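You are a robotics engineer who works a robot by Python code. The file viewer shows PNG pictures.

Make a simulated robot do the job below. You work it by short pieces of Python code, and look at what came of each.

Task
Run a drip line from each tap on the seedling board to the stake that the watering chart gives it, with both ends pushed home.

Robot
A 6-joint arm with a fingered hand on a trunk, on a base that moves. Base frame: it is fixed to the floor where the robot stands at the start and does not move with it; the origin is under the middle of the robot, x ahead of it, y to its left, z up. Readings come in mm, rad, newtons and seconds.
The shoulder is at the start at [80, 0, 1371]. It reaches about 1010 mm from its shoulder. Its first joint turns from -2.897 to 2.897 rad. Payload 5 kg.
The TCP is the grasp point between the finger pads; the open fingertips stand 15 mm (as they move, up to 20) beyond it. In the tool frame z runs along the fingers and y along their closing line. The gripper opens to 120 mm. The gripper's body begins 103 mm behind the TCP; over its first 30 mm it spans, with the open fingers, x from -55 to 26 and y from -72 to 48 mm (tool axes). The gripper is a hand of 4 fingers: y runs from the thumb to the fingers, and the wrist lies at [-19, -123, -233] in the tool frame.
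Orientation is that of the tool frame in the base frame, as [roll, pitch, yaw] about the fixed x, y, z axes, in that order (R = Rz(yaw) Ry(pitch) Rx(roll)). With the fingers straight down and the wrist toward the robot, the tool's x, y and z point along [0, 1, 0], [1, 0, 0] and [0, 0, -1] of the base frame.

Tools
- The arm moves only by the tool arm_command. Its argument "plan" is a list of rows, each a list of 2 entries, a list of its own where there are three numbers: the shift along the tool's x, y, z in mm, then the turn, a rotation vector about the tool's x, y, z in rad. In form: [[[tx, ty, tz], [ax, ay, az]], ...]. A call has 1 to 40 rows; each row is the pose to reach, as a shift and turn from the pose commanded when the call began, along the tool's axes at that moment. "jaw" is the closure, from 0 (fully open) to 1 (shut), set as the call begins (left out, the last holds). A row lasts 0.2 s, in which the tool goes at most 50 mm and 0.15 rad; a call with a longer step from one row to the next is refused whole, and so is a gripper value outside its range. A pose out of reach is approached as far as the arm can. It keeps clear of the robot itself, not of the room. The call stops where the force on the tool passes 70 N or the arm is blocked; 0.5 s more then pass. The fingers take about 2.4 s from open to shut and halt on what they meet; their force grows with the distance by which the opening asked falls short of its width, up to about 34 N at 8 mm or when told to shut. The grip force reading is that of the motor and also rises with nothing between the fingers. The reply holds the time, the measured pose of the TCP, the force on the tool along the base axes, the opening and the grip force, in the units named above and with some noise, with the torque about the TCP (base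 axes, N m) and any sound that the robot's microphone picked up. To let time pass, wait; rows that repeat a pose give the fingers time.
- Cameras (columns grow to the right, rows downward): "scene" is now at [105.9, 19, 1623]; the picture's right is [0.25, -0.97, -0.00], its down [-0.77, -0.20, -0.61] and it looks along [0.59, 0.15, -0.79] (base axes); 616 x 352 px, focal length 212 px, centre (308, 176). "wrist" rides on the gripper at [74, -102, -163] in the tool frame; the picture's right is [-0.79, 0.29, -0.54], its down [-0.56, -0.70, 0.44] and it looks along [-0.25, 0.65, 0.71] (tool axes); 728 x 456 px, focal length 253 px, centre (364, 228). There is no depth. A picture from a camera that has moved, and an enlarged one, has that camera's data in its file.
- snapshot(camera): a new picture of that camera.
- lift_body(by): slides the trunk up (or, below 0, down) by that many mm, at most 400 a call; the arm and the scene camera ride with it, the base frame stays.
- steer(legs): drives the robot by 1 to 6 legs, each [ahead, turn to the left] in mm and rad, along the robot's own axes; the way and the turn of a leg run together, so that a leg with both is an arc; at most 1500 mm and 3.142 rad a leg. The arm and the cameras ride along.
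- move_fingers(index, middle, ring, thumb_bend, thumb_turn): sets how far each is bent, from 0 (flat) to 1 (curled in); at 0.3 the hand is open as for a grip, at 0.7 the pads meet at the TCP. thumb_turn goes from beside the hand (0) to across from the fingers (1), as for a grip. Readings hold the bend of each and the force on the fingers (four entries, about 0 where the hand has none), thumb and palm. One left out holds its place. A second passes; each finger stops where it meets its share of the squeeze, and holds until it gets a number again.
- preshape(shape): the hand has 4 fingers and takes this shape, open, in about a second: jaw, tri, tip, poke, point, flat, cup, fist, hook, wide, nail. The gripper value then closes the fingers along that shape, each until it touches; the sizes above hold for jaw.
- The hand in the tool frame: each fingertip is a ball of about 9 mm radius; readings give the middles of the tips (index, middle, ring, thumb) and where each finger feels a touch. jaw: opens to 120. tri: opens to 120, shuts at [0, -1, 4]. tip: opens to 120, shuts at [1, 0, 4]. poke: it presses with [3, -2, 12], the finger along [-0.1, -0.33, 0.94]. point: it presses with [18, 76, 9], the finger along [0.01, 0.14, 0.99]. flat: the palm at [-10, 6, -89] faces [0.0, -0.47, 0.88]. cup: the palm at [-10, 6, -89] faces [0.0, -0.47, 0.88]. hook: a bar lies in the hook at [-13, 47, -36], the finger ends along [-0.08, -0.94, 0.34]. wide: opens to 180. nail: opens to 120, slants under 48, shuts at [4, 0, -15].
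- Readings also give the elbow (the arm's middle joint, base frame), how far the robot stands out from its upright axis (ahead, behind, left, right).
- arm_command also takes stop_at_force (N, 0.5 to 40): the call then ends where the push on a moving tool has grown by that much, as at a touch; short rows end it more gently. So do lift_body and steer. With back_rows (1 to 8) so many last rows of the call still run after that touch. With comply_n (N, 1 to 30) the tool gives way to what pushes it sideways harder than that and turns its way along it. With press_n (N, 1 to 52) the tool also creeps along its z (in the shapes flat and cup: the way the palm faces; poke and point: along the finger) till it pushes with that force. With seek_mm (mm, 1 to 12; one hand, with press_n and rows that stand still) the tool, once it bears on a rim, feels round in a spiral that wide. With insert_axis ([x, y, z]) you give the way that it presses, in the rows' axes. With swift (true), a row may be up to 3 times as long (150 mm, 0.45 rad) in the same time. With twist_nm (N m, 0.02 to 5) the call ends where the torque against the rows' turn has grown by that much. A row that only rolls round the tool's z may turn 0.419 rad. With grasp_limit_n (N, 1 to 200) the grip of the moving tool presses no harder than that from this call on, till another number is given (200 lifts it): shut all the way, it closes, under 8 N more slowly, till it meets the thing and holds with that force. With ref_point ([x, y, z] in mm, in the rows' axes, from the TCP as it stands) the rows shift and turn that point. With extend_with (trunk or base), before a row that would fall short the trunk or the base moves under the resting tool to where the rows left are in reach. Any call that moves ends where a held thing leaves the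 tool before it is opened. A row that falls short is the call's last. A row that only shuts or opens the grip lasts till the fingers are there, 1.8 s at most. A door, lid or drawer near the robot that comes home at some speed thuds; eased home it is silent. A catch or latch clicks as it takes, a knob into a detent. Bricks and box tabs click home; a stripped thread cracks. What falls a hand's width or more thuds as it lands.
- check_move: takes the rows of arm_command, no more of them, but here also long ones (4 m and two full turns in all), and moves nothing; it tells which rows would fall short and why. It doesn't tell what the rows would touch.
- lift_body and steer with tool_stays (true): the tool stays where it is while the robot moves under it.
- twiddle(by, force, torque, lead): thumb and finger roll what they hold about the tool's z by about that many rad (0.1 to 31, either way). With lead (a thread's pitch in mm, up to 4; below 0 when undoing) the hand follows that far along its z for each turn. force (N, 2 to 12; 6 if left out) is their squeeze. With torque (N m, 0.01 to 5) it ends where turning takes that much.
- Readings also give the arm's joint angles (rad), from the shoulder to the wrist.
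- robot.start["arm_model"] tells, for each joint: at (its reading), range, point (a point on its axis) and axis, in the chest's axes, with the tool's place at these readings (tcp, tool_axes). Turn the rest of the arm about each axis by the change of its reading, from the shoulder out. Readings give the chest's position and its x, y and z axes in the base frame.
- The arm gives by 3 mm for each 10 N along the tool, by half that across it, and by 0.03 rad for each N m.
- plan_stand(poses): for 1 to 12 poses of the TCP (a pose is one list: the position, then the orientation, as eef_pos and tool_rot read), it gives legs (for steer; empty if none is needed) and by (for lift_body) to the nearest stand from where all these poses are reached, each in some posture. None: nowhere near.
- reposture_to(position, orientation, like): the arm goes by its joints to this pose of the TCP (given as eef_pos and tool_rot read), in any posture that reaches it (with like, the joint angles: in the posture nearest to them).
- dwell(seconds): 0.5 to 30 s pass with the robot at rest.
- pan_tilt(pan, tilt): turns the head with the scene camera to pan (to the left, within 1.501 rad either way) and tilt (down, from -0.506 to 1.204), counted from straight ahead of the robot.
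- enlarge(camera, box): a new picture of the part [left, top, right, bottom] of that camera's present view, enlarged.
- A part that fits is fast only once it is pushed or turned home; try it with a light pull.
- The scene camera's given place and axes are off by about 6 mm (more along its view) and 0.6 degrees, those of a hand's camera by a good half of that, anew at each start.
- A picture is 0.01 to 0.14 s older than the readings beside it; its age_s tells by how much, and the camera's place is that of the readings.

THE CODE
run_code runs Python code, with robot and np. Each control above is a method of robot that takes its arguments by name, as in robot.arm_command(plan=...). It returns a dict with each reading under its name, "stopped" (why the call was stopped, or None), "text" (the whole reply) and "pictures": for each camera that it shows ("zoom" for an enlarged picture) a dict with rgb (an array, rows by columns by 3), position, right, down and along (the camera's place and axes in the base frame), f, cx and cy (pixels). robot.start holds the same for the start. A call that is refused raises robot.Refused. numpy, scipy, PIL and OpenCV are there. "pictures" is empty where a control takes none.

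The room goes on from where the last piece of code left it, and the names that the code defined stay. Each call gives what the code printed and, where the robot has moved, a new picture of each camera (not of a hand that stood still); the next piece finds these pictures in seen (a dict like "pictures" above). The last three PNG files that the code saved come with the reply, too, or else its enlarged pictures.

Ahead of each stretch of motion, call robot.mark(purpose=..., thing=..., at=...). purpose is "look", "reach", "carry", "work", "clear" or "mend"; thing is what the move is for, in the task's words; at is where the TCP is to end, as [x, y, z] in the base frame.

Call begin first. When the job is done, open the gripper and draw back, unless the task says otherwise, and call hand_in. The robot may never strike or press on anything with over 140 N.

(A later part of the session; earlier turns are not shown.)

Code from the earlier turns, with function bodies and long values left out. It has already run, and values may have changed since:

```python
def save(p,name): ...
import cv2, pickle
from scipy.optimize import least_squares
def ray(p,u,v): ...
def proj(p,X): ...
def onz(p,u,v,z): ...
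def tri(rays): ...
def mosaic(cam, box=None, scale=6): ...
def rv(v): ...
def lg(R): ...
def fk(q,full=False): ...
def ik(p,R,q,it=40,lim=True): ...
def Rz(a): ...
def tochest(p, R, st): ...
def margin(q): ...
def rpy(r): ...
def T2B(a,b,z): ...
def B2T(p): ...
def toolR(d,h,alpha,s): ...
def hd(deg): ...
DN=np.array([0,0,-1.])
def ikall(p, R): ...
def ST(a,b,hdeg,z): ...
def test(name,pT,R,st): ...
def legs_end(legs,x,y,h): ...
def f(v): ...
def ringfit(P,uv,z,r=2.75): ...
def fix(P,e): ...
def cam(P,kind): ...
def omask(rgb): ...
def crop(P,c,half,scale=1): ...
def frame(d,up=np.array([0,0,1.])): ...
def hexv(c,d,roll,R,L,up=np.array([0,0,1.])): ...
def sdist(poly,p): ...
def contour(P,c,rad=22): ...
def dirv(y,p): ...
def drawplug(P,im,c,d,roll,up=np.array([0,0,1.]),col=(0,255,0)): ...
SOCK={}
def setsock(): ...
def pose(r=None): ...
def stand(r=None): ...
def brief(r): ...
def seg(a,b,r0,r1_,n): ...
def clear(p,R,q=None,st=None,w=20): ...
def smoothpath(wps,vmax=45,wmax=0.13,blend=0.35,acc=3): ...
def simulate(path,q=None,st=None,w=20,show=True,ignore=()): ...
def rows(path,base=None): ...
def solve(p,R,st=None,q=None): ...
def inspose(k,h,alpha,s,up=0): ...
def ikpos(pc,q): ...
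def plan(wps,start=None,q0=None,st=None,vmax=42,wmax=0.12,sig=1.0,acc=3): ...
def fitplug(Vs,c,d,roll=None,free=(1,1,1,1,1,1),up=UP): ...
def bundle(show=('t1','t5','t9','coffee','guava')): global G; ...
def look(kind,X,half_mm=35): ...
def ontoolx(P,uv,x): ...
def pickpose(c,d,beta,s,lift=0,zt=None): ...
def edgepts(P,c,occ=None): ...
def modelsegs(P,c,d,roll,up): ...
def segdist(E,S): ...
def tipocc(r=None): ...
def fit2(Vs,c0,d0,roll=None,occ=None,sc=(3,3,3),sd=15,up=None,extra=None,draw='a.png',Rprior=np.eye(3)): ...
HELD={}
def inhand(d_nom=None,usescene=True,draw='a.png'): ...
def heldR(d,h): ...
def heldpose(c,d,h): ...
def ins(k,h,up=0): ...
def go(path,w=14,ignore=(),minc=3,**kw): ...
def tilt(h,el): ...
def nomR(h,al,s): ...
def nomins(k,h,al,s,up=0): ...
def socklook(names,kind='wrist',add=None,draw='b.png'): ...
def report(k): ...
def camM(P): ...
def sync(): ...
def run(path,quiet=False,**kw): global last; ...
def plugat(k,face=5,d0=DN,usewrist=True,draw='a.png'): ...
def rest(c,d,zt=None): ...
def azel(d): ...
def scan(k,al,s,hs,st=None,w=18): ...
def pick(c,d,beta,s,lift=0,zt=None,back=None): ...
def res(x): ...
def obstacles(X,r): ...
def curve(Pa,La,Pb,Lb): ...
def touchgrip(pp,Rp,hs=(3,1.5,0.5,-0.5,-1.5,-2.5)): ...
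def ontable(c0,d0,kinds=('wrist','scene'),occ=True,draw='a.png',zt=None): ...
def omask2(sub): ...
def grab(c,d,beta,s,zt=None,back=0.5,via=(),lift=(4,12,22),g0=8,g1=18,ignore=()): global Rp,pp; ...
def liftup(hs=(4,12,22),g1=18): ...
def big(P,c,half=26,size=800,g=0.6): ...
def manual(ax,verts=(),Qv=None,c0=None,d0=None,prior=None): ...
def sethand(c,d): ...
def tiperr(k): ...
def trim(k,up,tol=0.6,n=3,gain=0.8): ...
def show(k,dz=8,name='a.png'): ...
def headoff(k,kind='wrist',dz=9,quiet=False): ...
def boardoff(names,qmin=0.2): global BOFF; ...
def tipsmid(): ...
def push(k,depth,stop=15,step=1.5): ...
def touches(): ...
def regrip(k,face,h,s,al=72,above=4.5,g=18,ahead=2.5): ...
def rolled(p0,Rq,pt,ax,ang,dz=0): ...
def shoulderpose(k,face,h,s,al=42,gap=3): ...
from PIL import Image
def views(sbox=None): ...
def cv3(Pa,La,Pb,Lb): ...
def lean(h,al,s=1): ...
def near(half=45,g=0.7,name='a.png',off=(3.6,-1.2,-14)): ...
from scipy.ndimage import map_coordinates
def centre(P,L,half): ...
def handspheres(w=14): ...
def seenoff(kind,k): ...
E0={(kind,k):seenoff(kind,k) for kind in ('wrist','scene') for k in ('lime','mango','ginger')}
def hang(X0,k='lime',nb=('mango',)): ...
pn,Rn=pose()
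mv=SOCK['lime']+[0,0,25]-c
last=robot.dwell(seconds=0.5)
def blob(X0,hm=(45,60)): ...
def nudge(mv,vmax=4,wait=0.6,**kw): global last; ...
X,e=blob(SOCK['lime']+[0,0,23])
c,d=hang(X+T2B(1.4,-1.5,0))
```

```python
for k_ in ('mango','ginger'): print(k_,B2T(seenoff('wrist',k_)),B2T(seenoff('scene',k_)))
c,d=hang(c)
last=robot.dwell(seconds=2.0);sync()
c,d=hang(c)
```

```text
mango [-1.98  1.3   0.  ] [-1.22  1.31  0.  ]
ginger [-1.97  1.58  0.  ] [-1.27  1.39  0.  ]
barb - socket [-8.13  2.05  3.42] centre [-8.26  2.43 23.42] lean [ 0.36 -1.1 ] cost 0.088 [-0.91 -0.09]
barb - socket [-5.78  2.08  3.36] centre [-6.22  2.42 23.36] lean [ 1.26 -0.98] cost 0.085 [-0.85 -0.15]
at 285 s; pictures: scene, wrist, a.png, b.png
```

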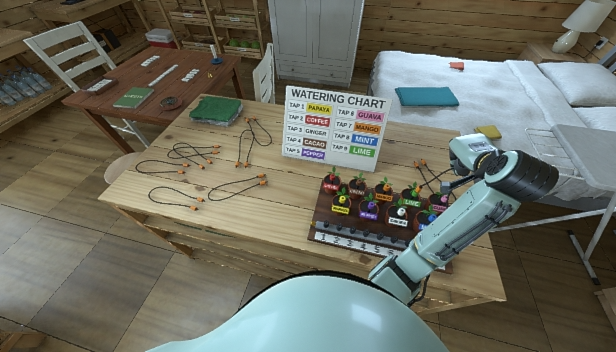

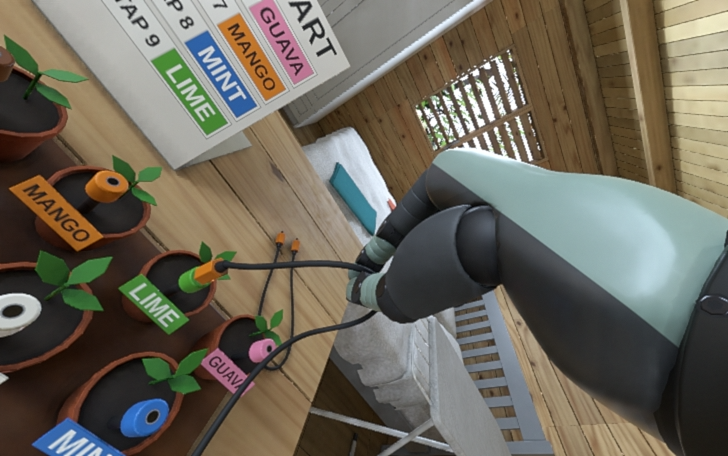

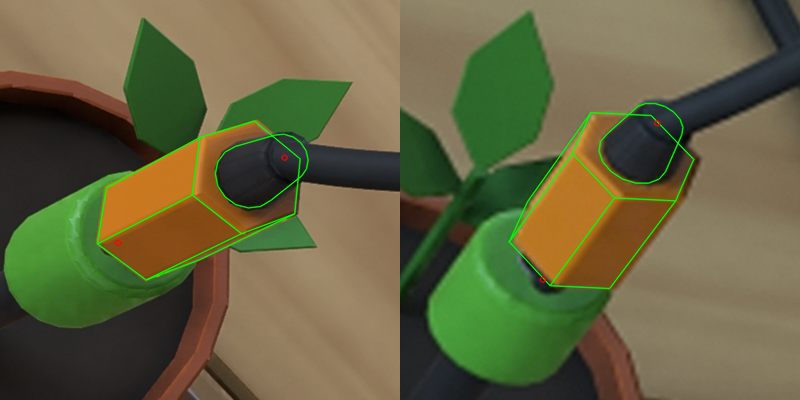

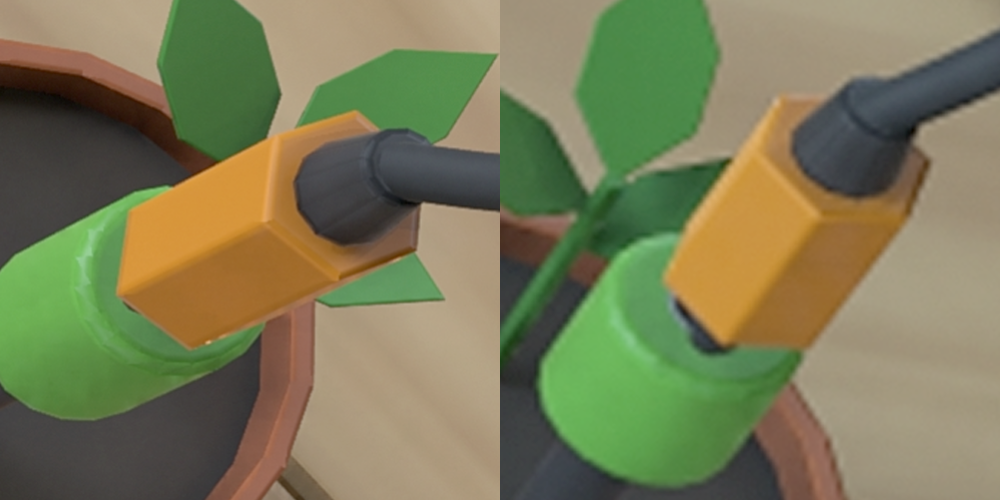

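```python
for i in range(6):
    last=robot.dwell(seconds=0.5+0.13*i);sync()
    X,e=blob(SOCK['lime']+[0,0,23]);print(last['time_s'],B2T(X-SOCK['lime']),np.round(e[0],2))
```

```text
285.4 [-8.34  3.61 21.02] 0.29
286.0 [-8.86  3.83 21.79] 0.23
286.8 [-9.05  3.92 22.6 ] 0.02
287.7 [-9.12  3.99 22.59] 0.04
288.7 [-8.29  3.59 21.25] 0.31
289.8 [-9.12  3.96 22.7 ] 0.03
at 290 s; pictures: scene, wrist, 1060_zoom.png, 1064_zoom.png, 1066_zoom.png
```

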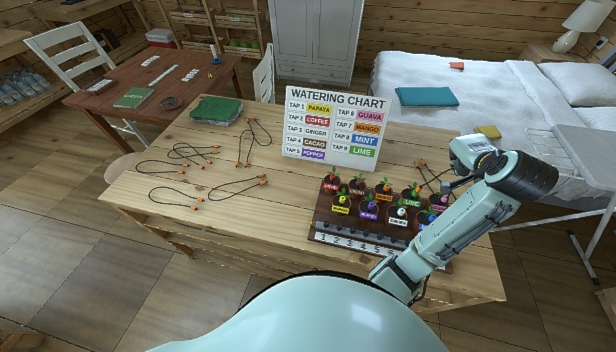

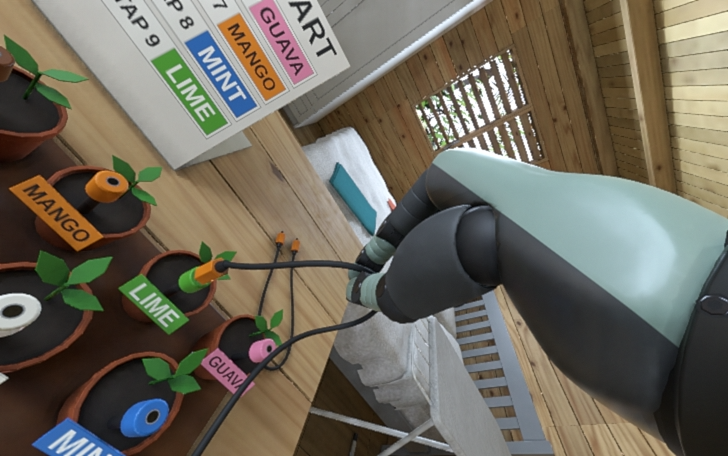

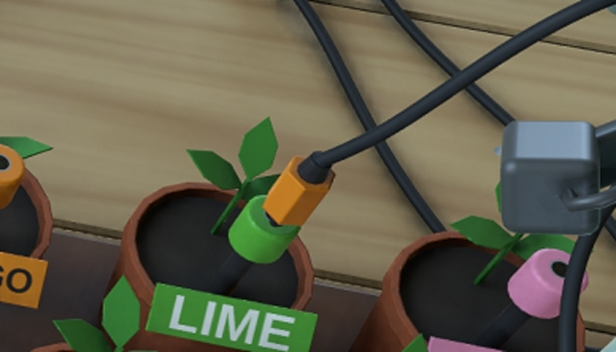

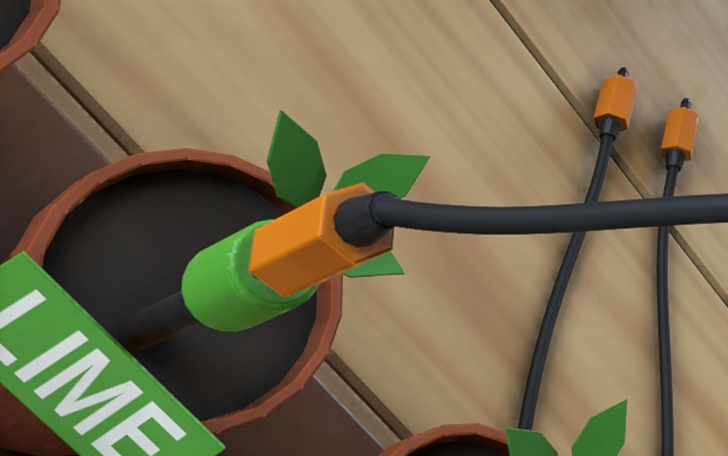

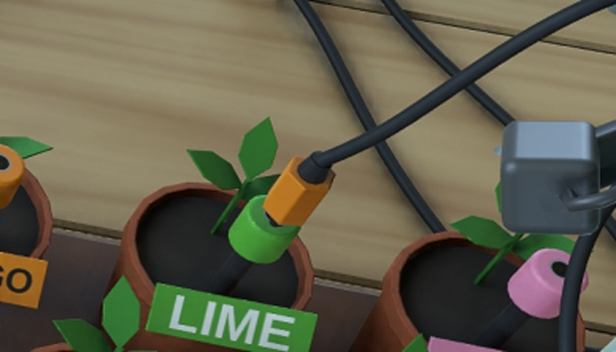

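```python
c,d=hang(c)
er=B2T(c+20*d-SOCK['lime'])
nudge(T2B(-er[0]*1.05,-er[1]+0.2*er[0],0),vmax=2.5)
last=robot.dwell(seconds=2.0);sync()
c,d=hang(SOCK['lime']+[0,0,23])
```

```text
barb - socket [-5.69  2.05  3.57] centre [-6.13  2.42 23.56] lean [ 1.29 -1.05] cost 0.084 [-0.77 -0.15]
moved [ 5.06 -3.12  0.51] F [0.1, -0.6, -0.7] None
barb - socket [0.61 0.67 4.29] centre [ 0.15  0.96 24.28] lean [ 1.31 -0.84] cost 0.082 [-0.62 -0.19]
at 293 s; pictures: scene, wrist, a.png, b.png
```

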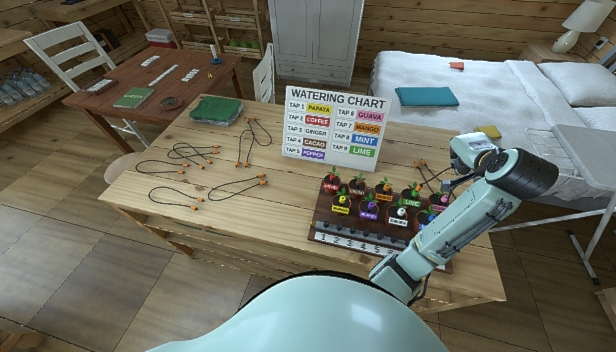

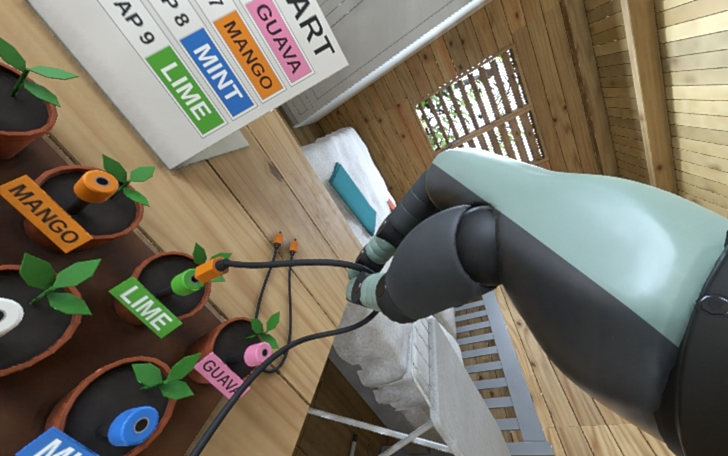

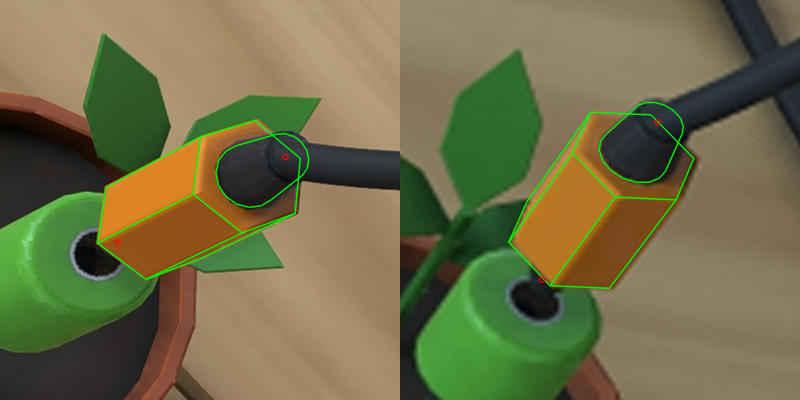

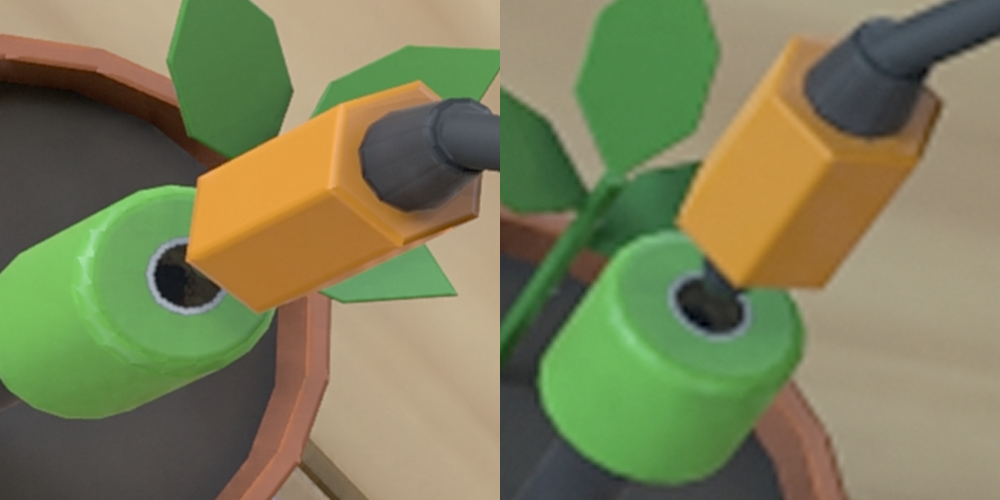

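```python
for kind in ('wrist','scene'):
    print(kind,B2T(seenoff(kind,'lime')),B2T(E0[kind,'lime']+seenoff(kind,'mango')-E0[kind,'mango']))
nudge(T2B(0,-0.7,-3.0),vmax=1.5)
last=robot.dwell(seconds=1.5);sync()
c,d=hang(SOCK['lime']+[0,0,21])
```

```text
wrist [-2.44  0.12  0.  ] [-2.52 -0.32  0.  ]
scene [-1.33  1.47  0.  ] [-1.33  1.49  0.  ]
moved [ 0.35  0.43 -2.99] F [0.2, 0.6, 0.0] None
barb - socket [ 1.28 -1.07  0.75] centre [ 0.87 -0.77 20.75] lean [ 1.16 -0.88] cost 0.085 [-0.64 -0.1 ]
at 296 s; pictures: scene, wrist, a.png, b.png
```

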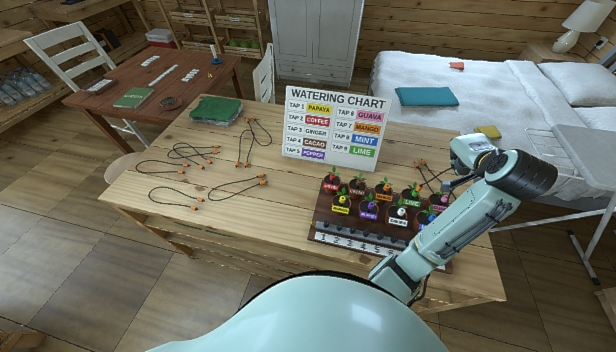

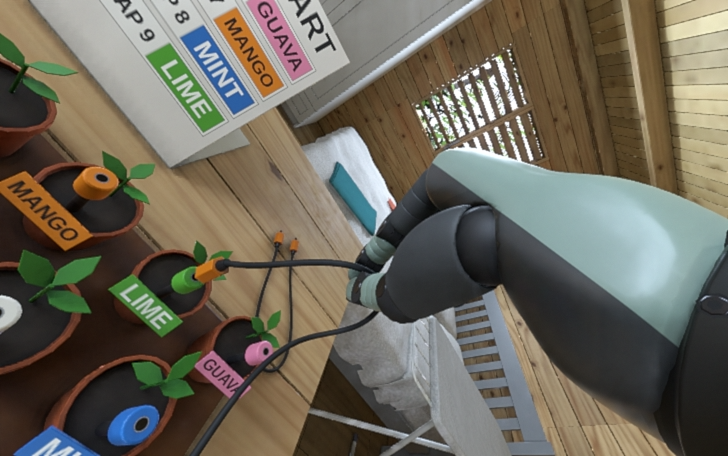

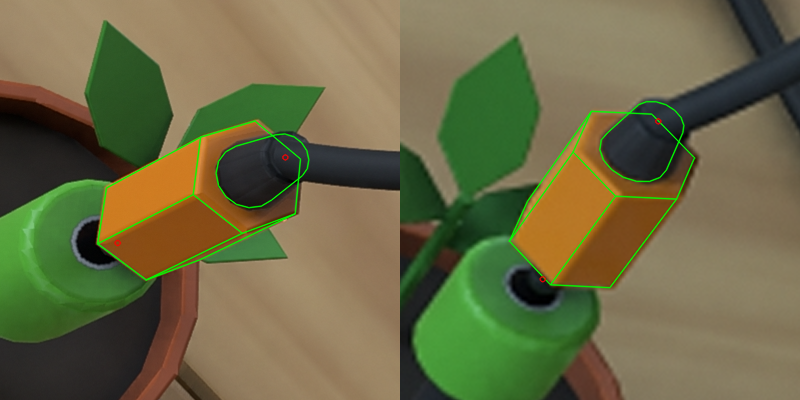

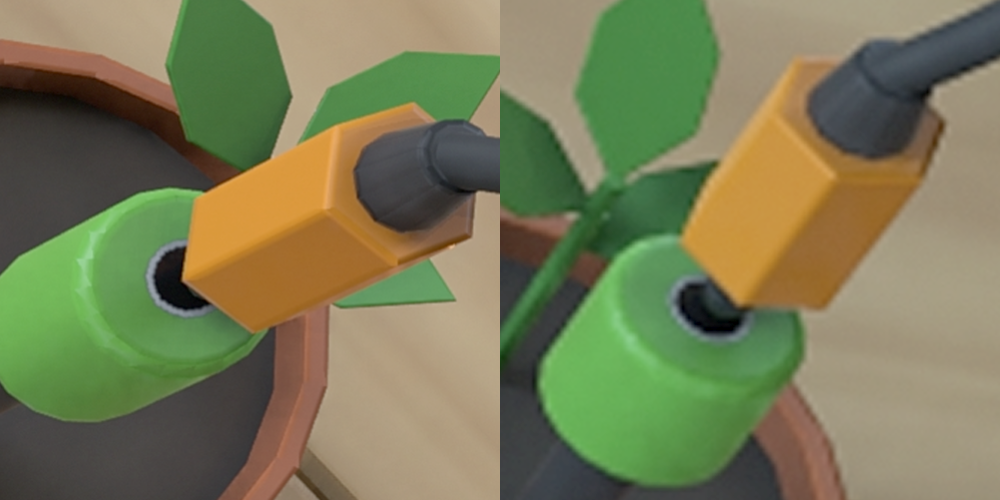

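```python
pn,Rn=pose()
W_=[(-0.6,0.7,0),(-1.0,1.3,-0.3),(-1.0,1.4,-0.6),(-1.0,1.5,-1.2),(-1,1.7,-2),(-1,1.9,-3),(-1,2.1,-4.2),(-1,2.3,-5.6),(-1,2.5,-7),(-1,2.6,-8),(-1,2.6,-8),(-1,2.6,-8),(-1,2.6,-8),(-1,2.6,-8)]
run([(pn+T2B(*w_),Rn) for w_ in W_],quiet=True)
c,d=hang(SOCK['lime']+[0,0,17])
```

```text
barb - socket [-4.02  6.63  1.54] centre [-4.01  9.51 21.33] lean [-0.03 -8.25] cost 0.085 [-0.09 -0.21]
at 299 s; pictures: scene, wrist, a.png, b.png
```

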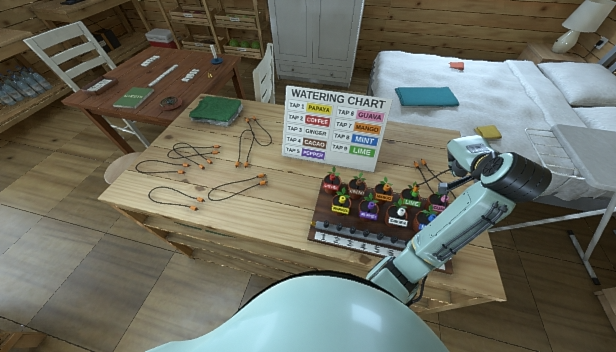

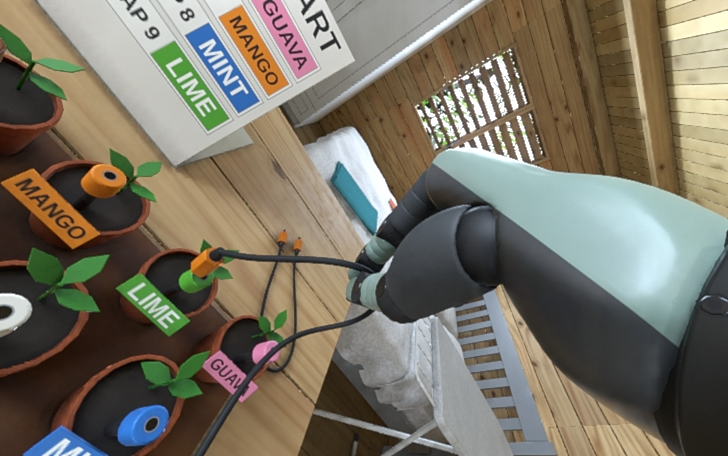

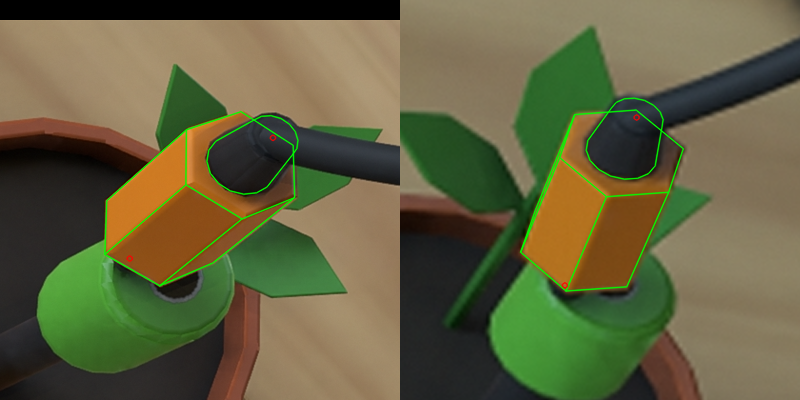

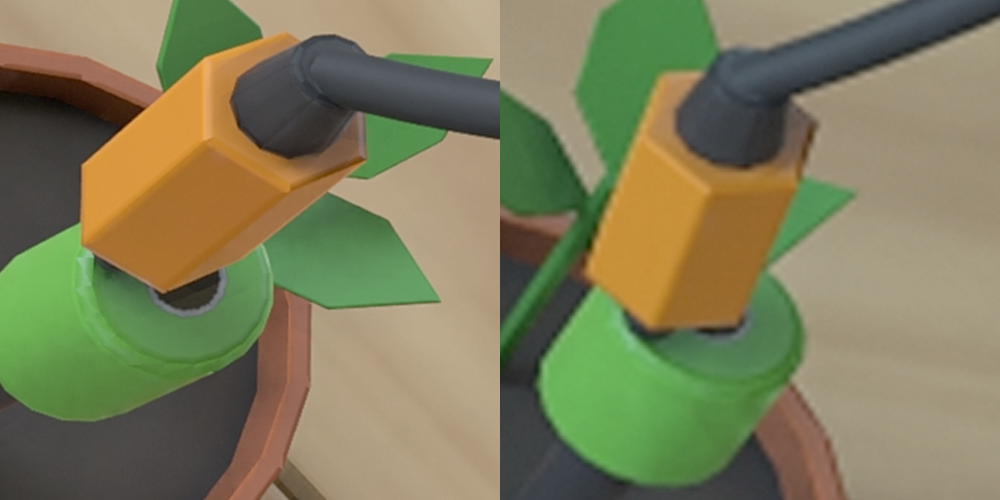

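```python
print('encoder',B2T(pose()[0]-pn),'mango off',B2T(seenoff('wrist','mango')))
pA0=pn.copy()
nudge(T2B(1.0,-1.5,6.0),vmax=1.5)
last=robot.dwell(seconds=1.0);sync()
print('encoder',B2T(pose()[0]-pA0),'mango off',B2T(seenoff('wrist','mango')))
c,d=hang(SOCK['lime']+T2B(-2,3,20))
```

```text
encoder [ 0.19  0.55 -7.72] mango off [-1.19  0.49  0.  ]
moved [ 1.44 -0.02  4.55] F [0.5, 0.4, 0.0] None
encoder [ 1.63  0.54 -3.17] mango off [-1.98  1.32  0.  ]
barb - socket [-3.89 -1.62  3.67] centre [-1.07 -0.84 23.45] lean [-8.06 -2.25] cost 0.185 [ 0.88 -0.11]
at 303 s; pictures: scene, wrist, a.png, b.png
```

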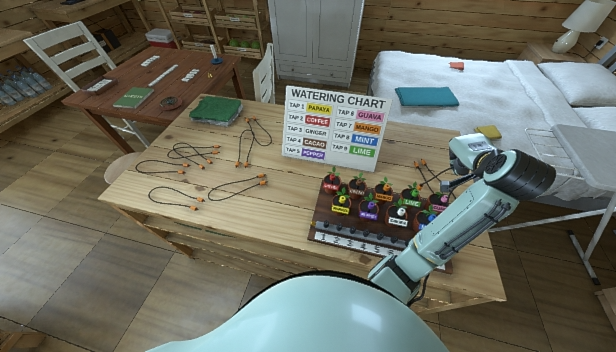

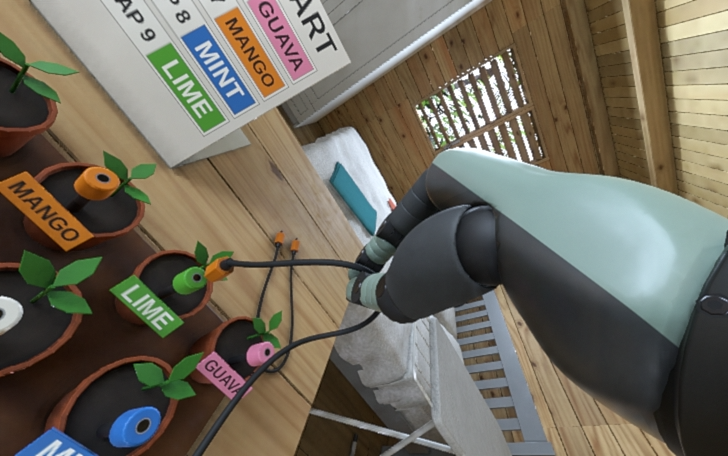

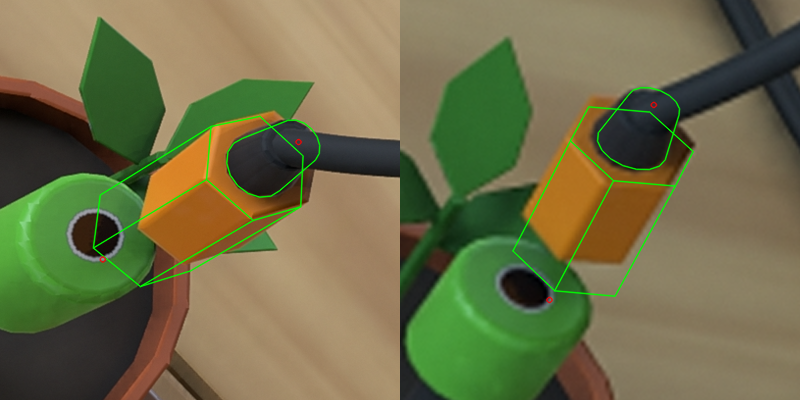

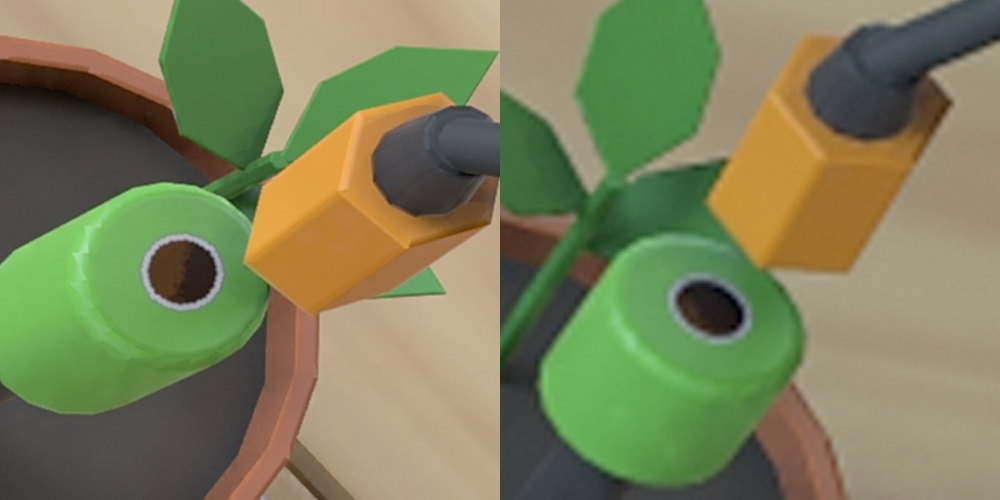

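```python
nudge(T2B(-2.5,0.8,8.5),vmax=2.5)
last=robot.dwell(seconds=2.5);sync()
def hang(X0,k='lime',direct=True,nb=('mango',)):
    Vs=[]
    for kind,hm in (('wrist',30),('scene',40)):
        e=E0[kind,k] if kind=='scene' else E0[kind,k]+np.mean([seenoff(kind,n_)-E0[kind,n_] for n_ in nb],0)
        if direct and kind=='wrist':
            e2=seenoff(kind,k);print('  wrist ref direct',B2T(e2),'via neighbour',B2T(e));E0[kind,k]=e2
            for n_ in nb: E0[kind,n_]=seenoff(kind,n_)
            e=e2
        P=look(kind,X0,hm);P['position']=P['position']-e;Vs.append(P)
    c,d,ro,cost,off=fit2(Vs,X0,DN,None,None,sc=(6,6,6),sd=10)
    print('barb - socket',B2T(c+20*d-SOCK[k]),'centre',B2T(c-SOCK[k]),'lean',np.degrees(B2T(d)[:2]),'cost %.3f'%cost,off)
    ims=[]
    for P in Vs:
        Q=big(P,SOCK[k]+[0,0,8],16,700,0.55);im=Q['show'].copy()
        for z_ in range(0,40,2): u=proj(Q,SOCK[k]+[0,0,z_]);cv2.circle(im,(int(u[0]),int(u[1])),2,(255,0,0),-1)
        ims.append(im)
    Image.fromarray(np.hstack(ims)).save('b.png');HELD['Vs']=Vs;return c,d
X,e=blob(SOCK['lime']+[0,0,25]);c,d=hang(X+T2B(2.5,-1.5,1))
```

```text
moved [-3.18  2.05  9.55] F [-0.7, -0.1, 0.3] None
  wrist ref direct [-0.38  0.3   0.  ] via neighbour [-2.7   1.69  0.  ]
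barb - socket [-3.15  2.8   9.22] centre [-3.74  3.03 29.21] lean [ 1.71 -0.65] cost 0.083 [-1.39  1.09]
at 307 s; pictures: scene, wrist, a.png, b.png
```

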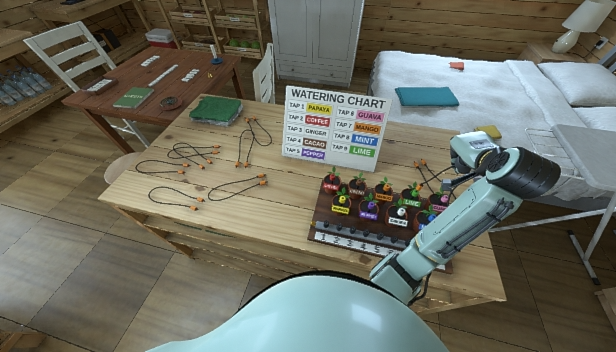

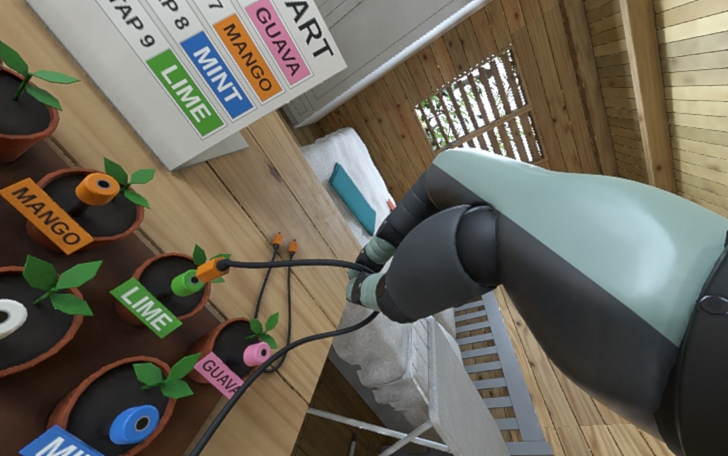

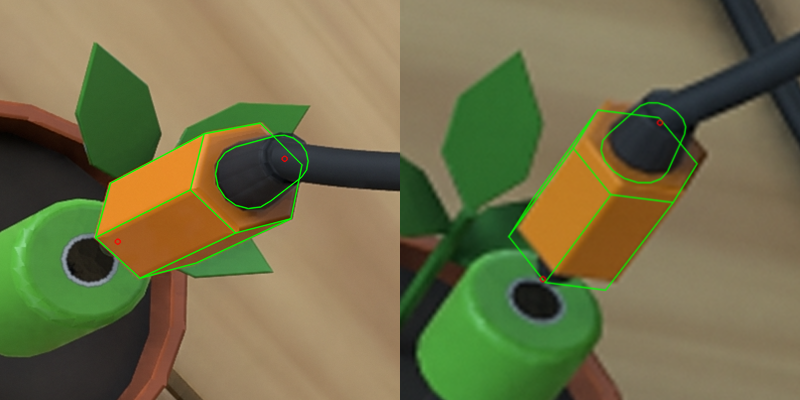

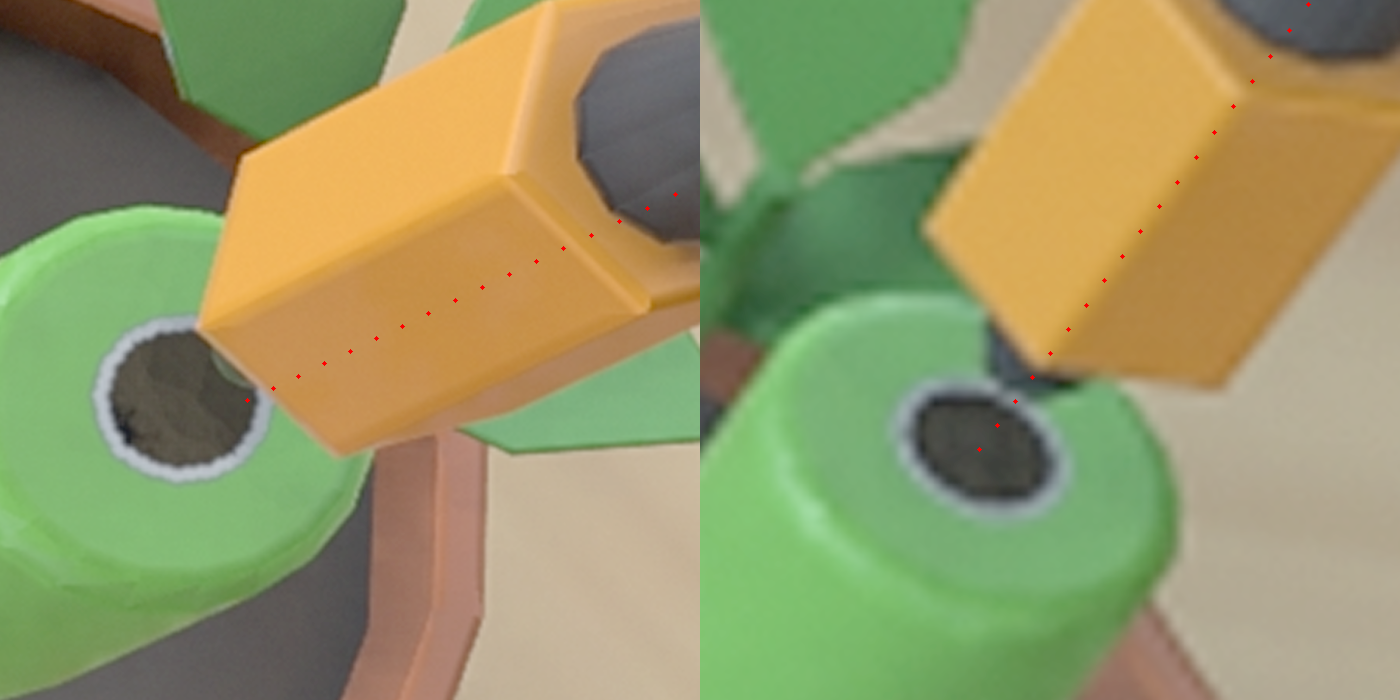

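```python
def greyring(P,k,e0=np.zeros(3),rad=3.55):
    X0=SOCK[k]+e0;u=proj(P,X0);s=P['f']/((X0-P['position'])@P['along']);h=int(7*s);x0,y0=max(0,int(u[0])-h),max(0,int(u[1])-h)
    sub=P['rgb'][y0:y0+2*h,x0:x0+2*h].astype(float);mn=sub.min(2);yy,xx=np.mgrid[0:sub.shape[0],0:sub.shape[1]]
    def score(e,r_):
        C=SOCK[k]+np.r_[e,0]+r_*np.stack([np.cos(CIRC2),np.sin(CIRC2),0*CIRC2],1);U=proj(P,C)-[x0+.5,y0+.5]
        return map_coordinates(mn,[U[:,1],U[:,0]],order=1,mode='nearest')
    def f_(e): return -np.clip(score(e,rad)-score(e,rad-1.0),0,60).sum()-0.3*np.clip(score(e,rad)-score(e,rad+0.9),0,60).sum()
    G_=[(f_(e0[:2]+np.array([i,j])),i,j) for i in np.arange(-3,3.1,0.3) for j in np.arange(-3,3.1,0.3)];_,i,j=min(G_)
    def f2(e):
        rs=np.arange(2.2,4.01,0.1);V=np.array([score(e,r_) for r_ in rs]);D=np.diff(V,axis=0);ok=(V[-6:].max(0)-V[:4].mean(0))>35
        w=np.clip(D,0,None)**2;rr=(w*(rs[:-1,None]+.05)).sum(0)/(w.sum(0)+1e-9);return rr,ok
    e=e0[:2]+np.array([i,j])
    for it in range(3):
        rr,ok=f2(e);A=np.stack([np.cos(CIRC2),np.sin(CIRC2),np.ones_like(CIRC2)],1)[ok]
        x=least_squares(lambda x:np.r_[A@x-rr[ok],(x[2]-3.15)*2],[0,0,3.15],loss='cauchy',f_scale=0.1).x;e=e+x[:2]
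    return np.r_[e,0],ok.mean(),x[2]
CIRC2=np.linspace(0,2*np.pi,72,endpoint=False)
for kind in ('wrist','scene'):
    for k_ in ('lime','mango'):
        e,fr,r_=greyring(look(kind,SOCK[k_],16),k_,T2B(-1.5,1,0));print(kind,k_,B2T(e),round(fr,2),round(r_,2));E0[kind,k_]=e
def seenoff(kind,k): return greyring(look(kind,SOCK[k],16),k,E0.get((kind,k),np.zeros(3)))[0]
c,d=hang(c+T2B(2,-1,-2))
```

```text
wrist lime [-2.47  2.19  0.  ] 0.82 3.22
wrist mango [-2.44  2.11  0.  ] 1.0 3.24
scene lime [-1.34  1.48  0.  ] 1.0 3.14
scene mango [-1.22  1.4   0.  ] 1.0 3.15
  wrist ref direct [-2.47  2.19  0.  ] via neighbour [-2.47  2.19  0.  ]
barb - socket [-0.07  0.64  7.39] centre [-0.5   0.88 27.38] lean [ 1.23 -0.67] cost 0.072 [-0.14 -0.04]
at 307 s; pictures: a.png, b.png
```

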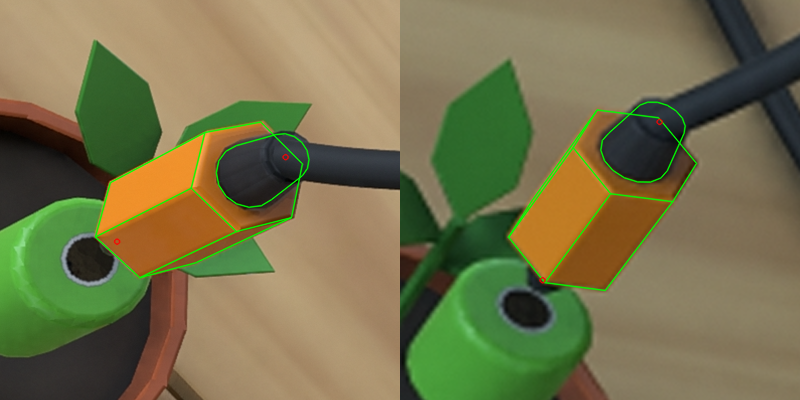

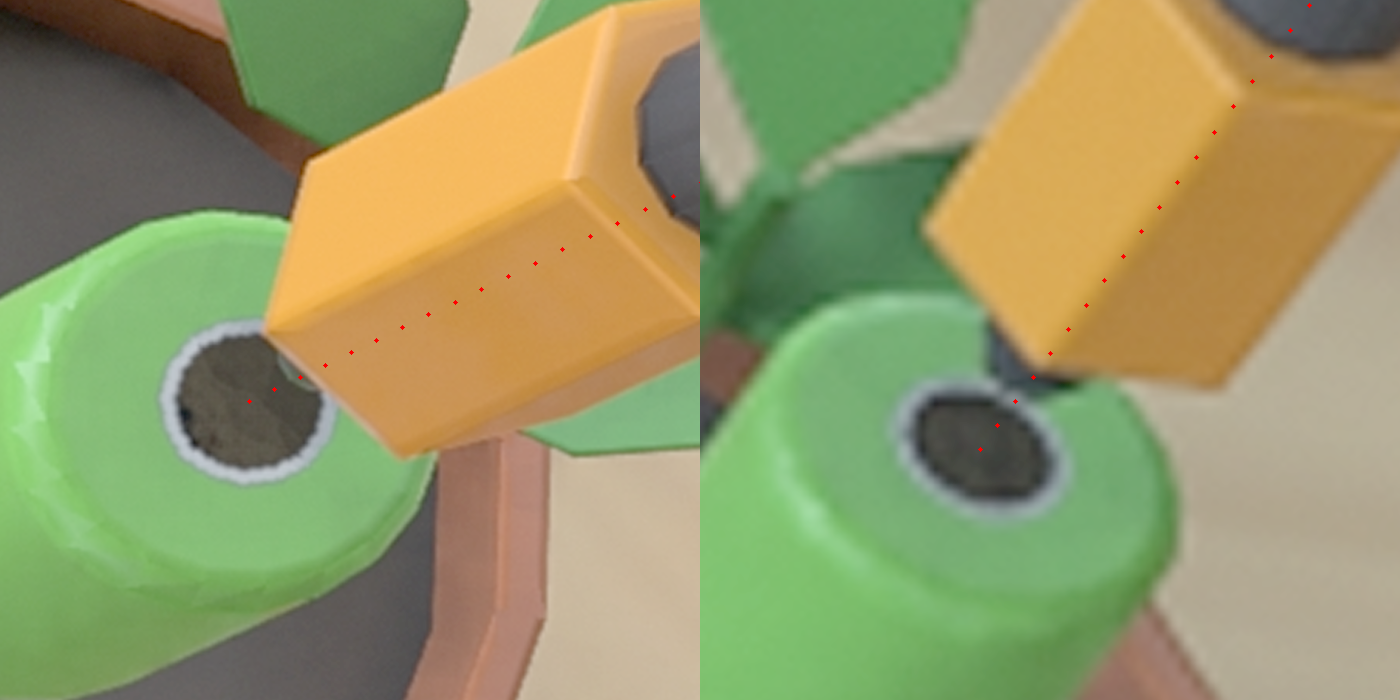

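```python
nudge(T2B(-0.3,0.3,-5.5),vmax=1.5)
last=robot.dwell(seconds=1.5);sync()
c,d=hang(SOCK['lime']+[0,0,22])
```

```text
moved [-0.65 -0.97 -6.21] F [0.0, 0.1, -0.1] None
  wrist ref direct [-2.58  2.19  0.  ] via neighbour [-2.41  1.93  0.  ]
barb - socket [-0.79 -0.81  0.84] centre [-1.2  -0.51 20.83] lean [ 1.18 -0.84] cost 0.071 [-0.3   0.15]
at 310 s; pictures: scene, wrist, a.png, b.png
```

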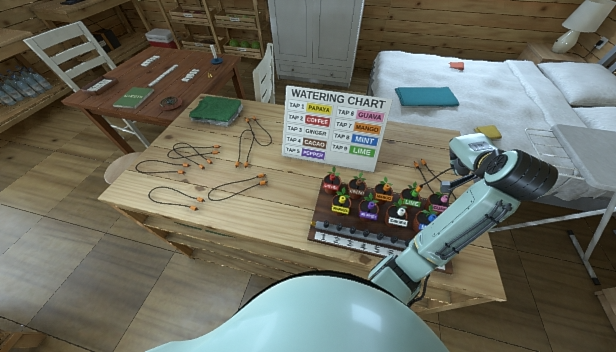

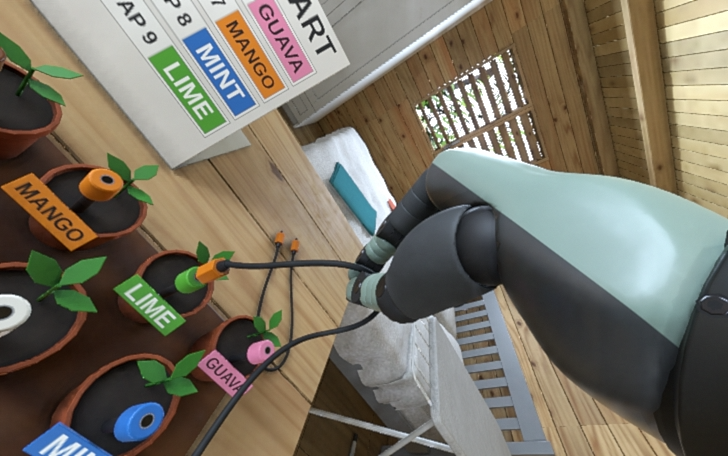

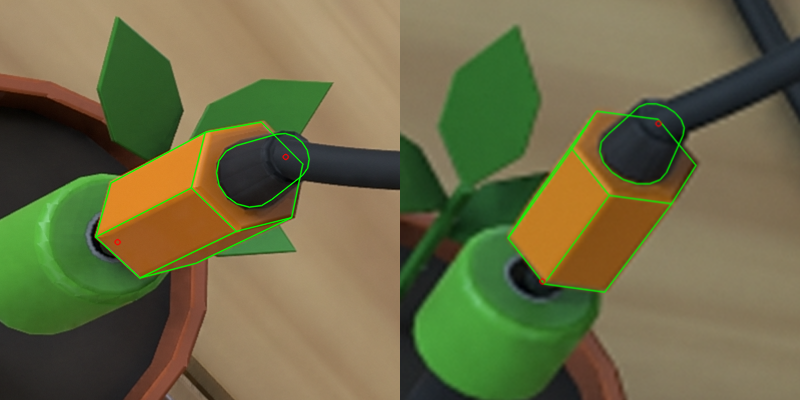

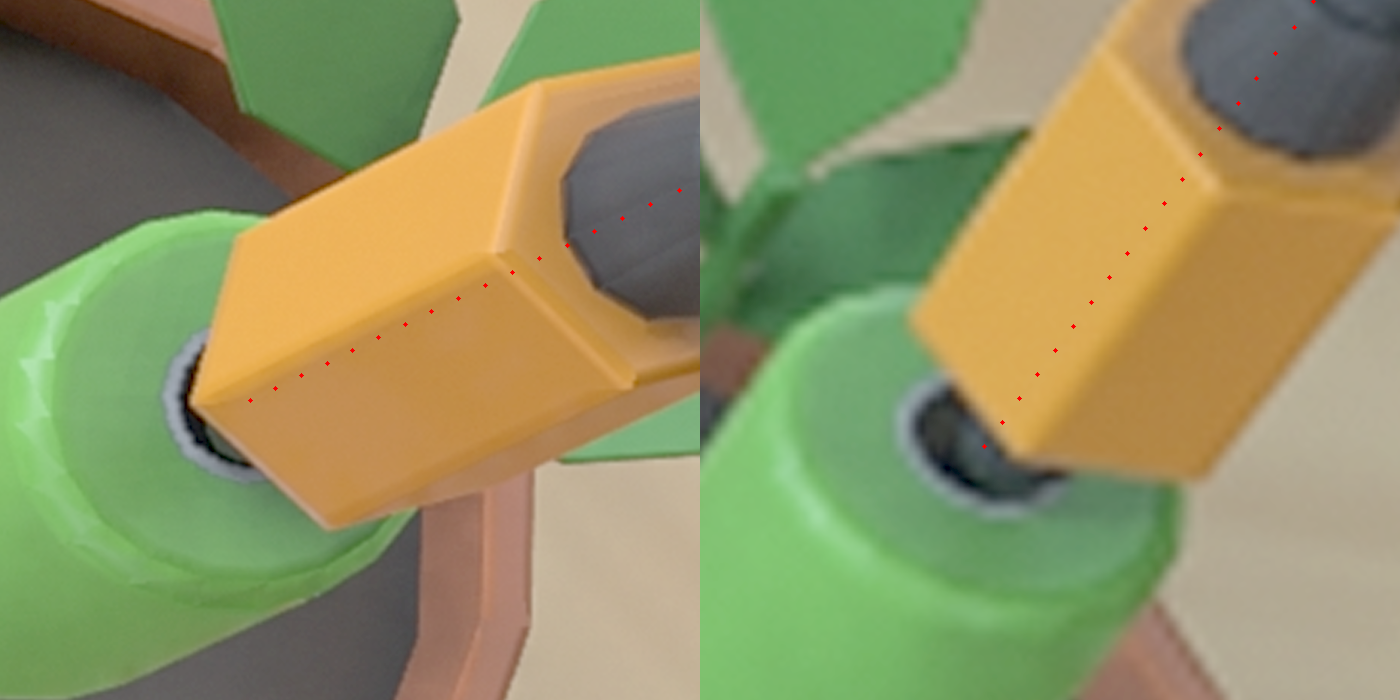

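```python
pn,Rn=pose()
W_=[(0.3,0.4,-0.1),(0.5,0.7,-0.4),(0.5,0.8,-0.9),(0.5,0.9,-1.5),(0.5,0.9,-2.1),(0.5,0.9,-2.8),(0.5,0.9,-3.5)]+[(0.5,0.9,-3.5)]*5
run([(pn+T2B(*w_),Rn) for w_ in W_],quiet=True)
c,d=hang(SOCK['lime']+[0,0,18],direct=False)
```

```text
barb - socket [2.45 5.37 1.4 ] centre [-0.71  5.39 21.15] lean [ 9.05 -0.05] cost 0.088 [ 0.53 -0.1 ]
at 312 s; pictures: scene, wrist, a.png, b.png
```

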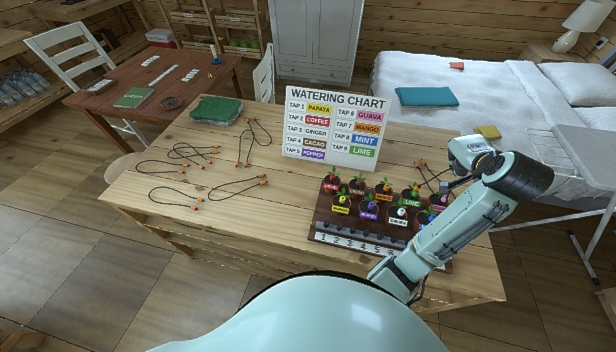

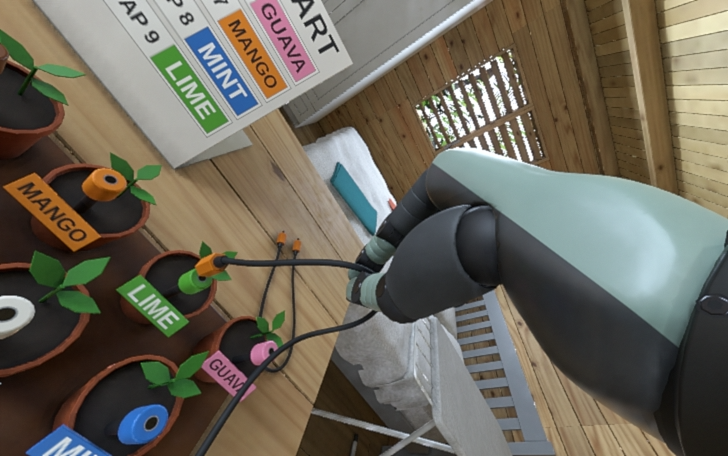

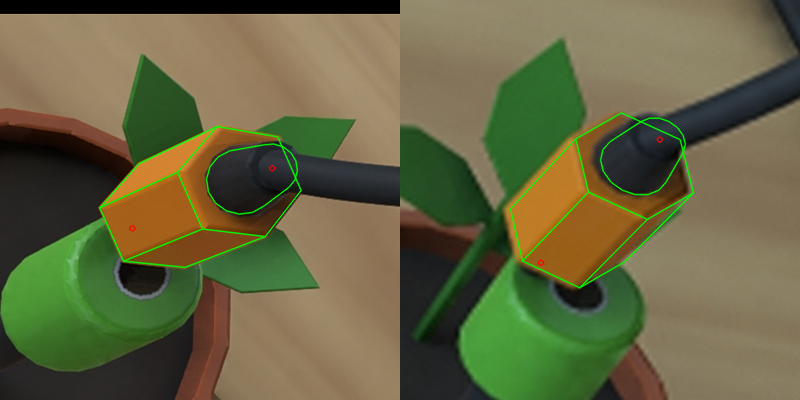

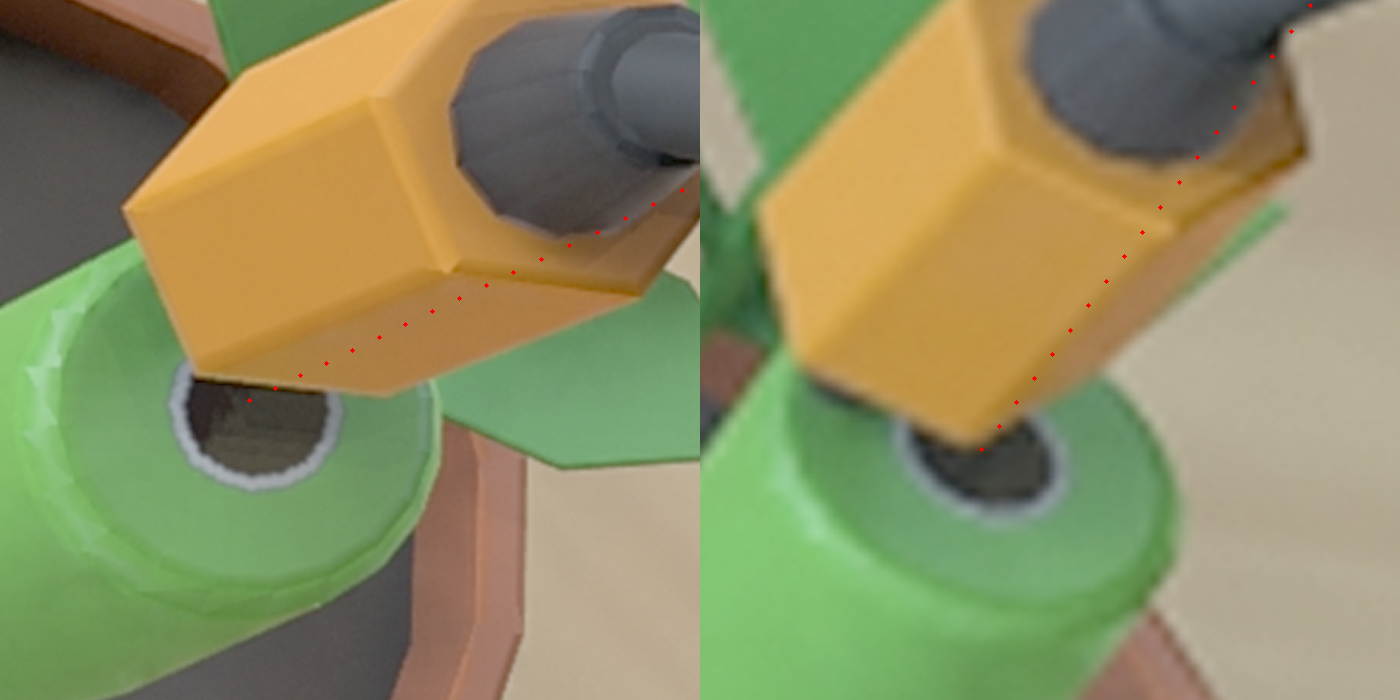

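```python
pn,Rn=pose()
Rl=toolR(hd(14),DN,np.radians(84),1);pl=T2B(668,-918,990)
path=plan([(pn+T2B(2,-15,18),None),(T2B(725,-830,1090),None),(T2B(690,-895,1055),None),(pl,Rl,'j')],vmax=22,wmax=0.07,sig=0.8)
robot.mark(purpose='mend',thing='loose end of the drip line from tap 9',at=T2B(615,-930,845).round().tolist())
go(path,w=2)
last=robot.dwell(seconds=1.0);sync()
W0,Sm=views([400,160,540,300])
```

```text
rows 25 ikerr 0.0 margin 0.19 dq 0.05 min|j6| 1.79 wd 528 qend [ 0.77  0.64  1.8  -0.25 -1.82  0.45] [('table', (103, 0)), ('guava', (111, 0)), ('board', (112, 0)), ('t5', (113, 3))]
t 317.9 T [ 669.75 -917.54  991.14] F [0.5, 0.0, 0.2] Tq [0.02, 0.0, 0.03] w 0.2 gf 8.0 ff [0.1, 0.1, 0.0, 0.2, 0.1, 0.0] tips [4.5, 3.4, 5.8] [0.4, -9.1, 2.7] q [0.766, 0.637, 0.0, 1.799, -0.25, -1.815, 0.449] stop: None
   > joints allow a turn about the tool's z of: [0.524, -1.92]
   miss [1.75 0.46 1.14] [ 0.13 -0.4   0.16]
at 320 s; pictures: scene, wrist, w.png, s.png
```

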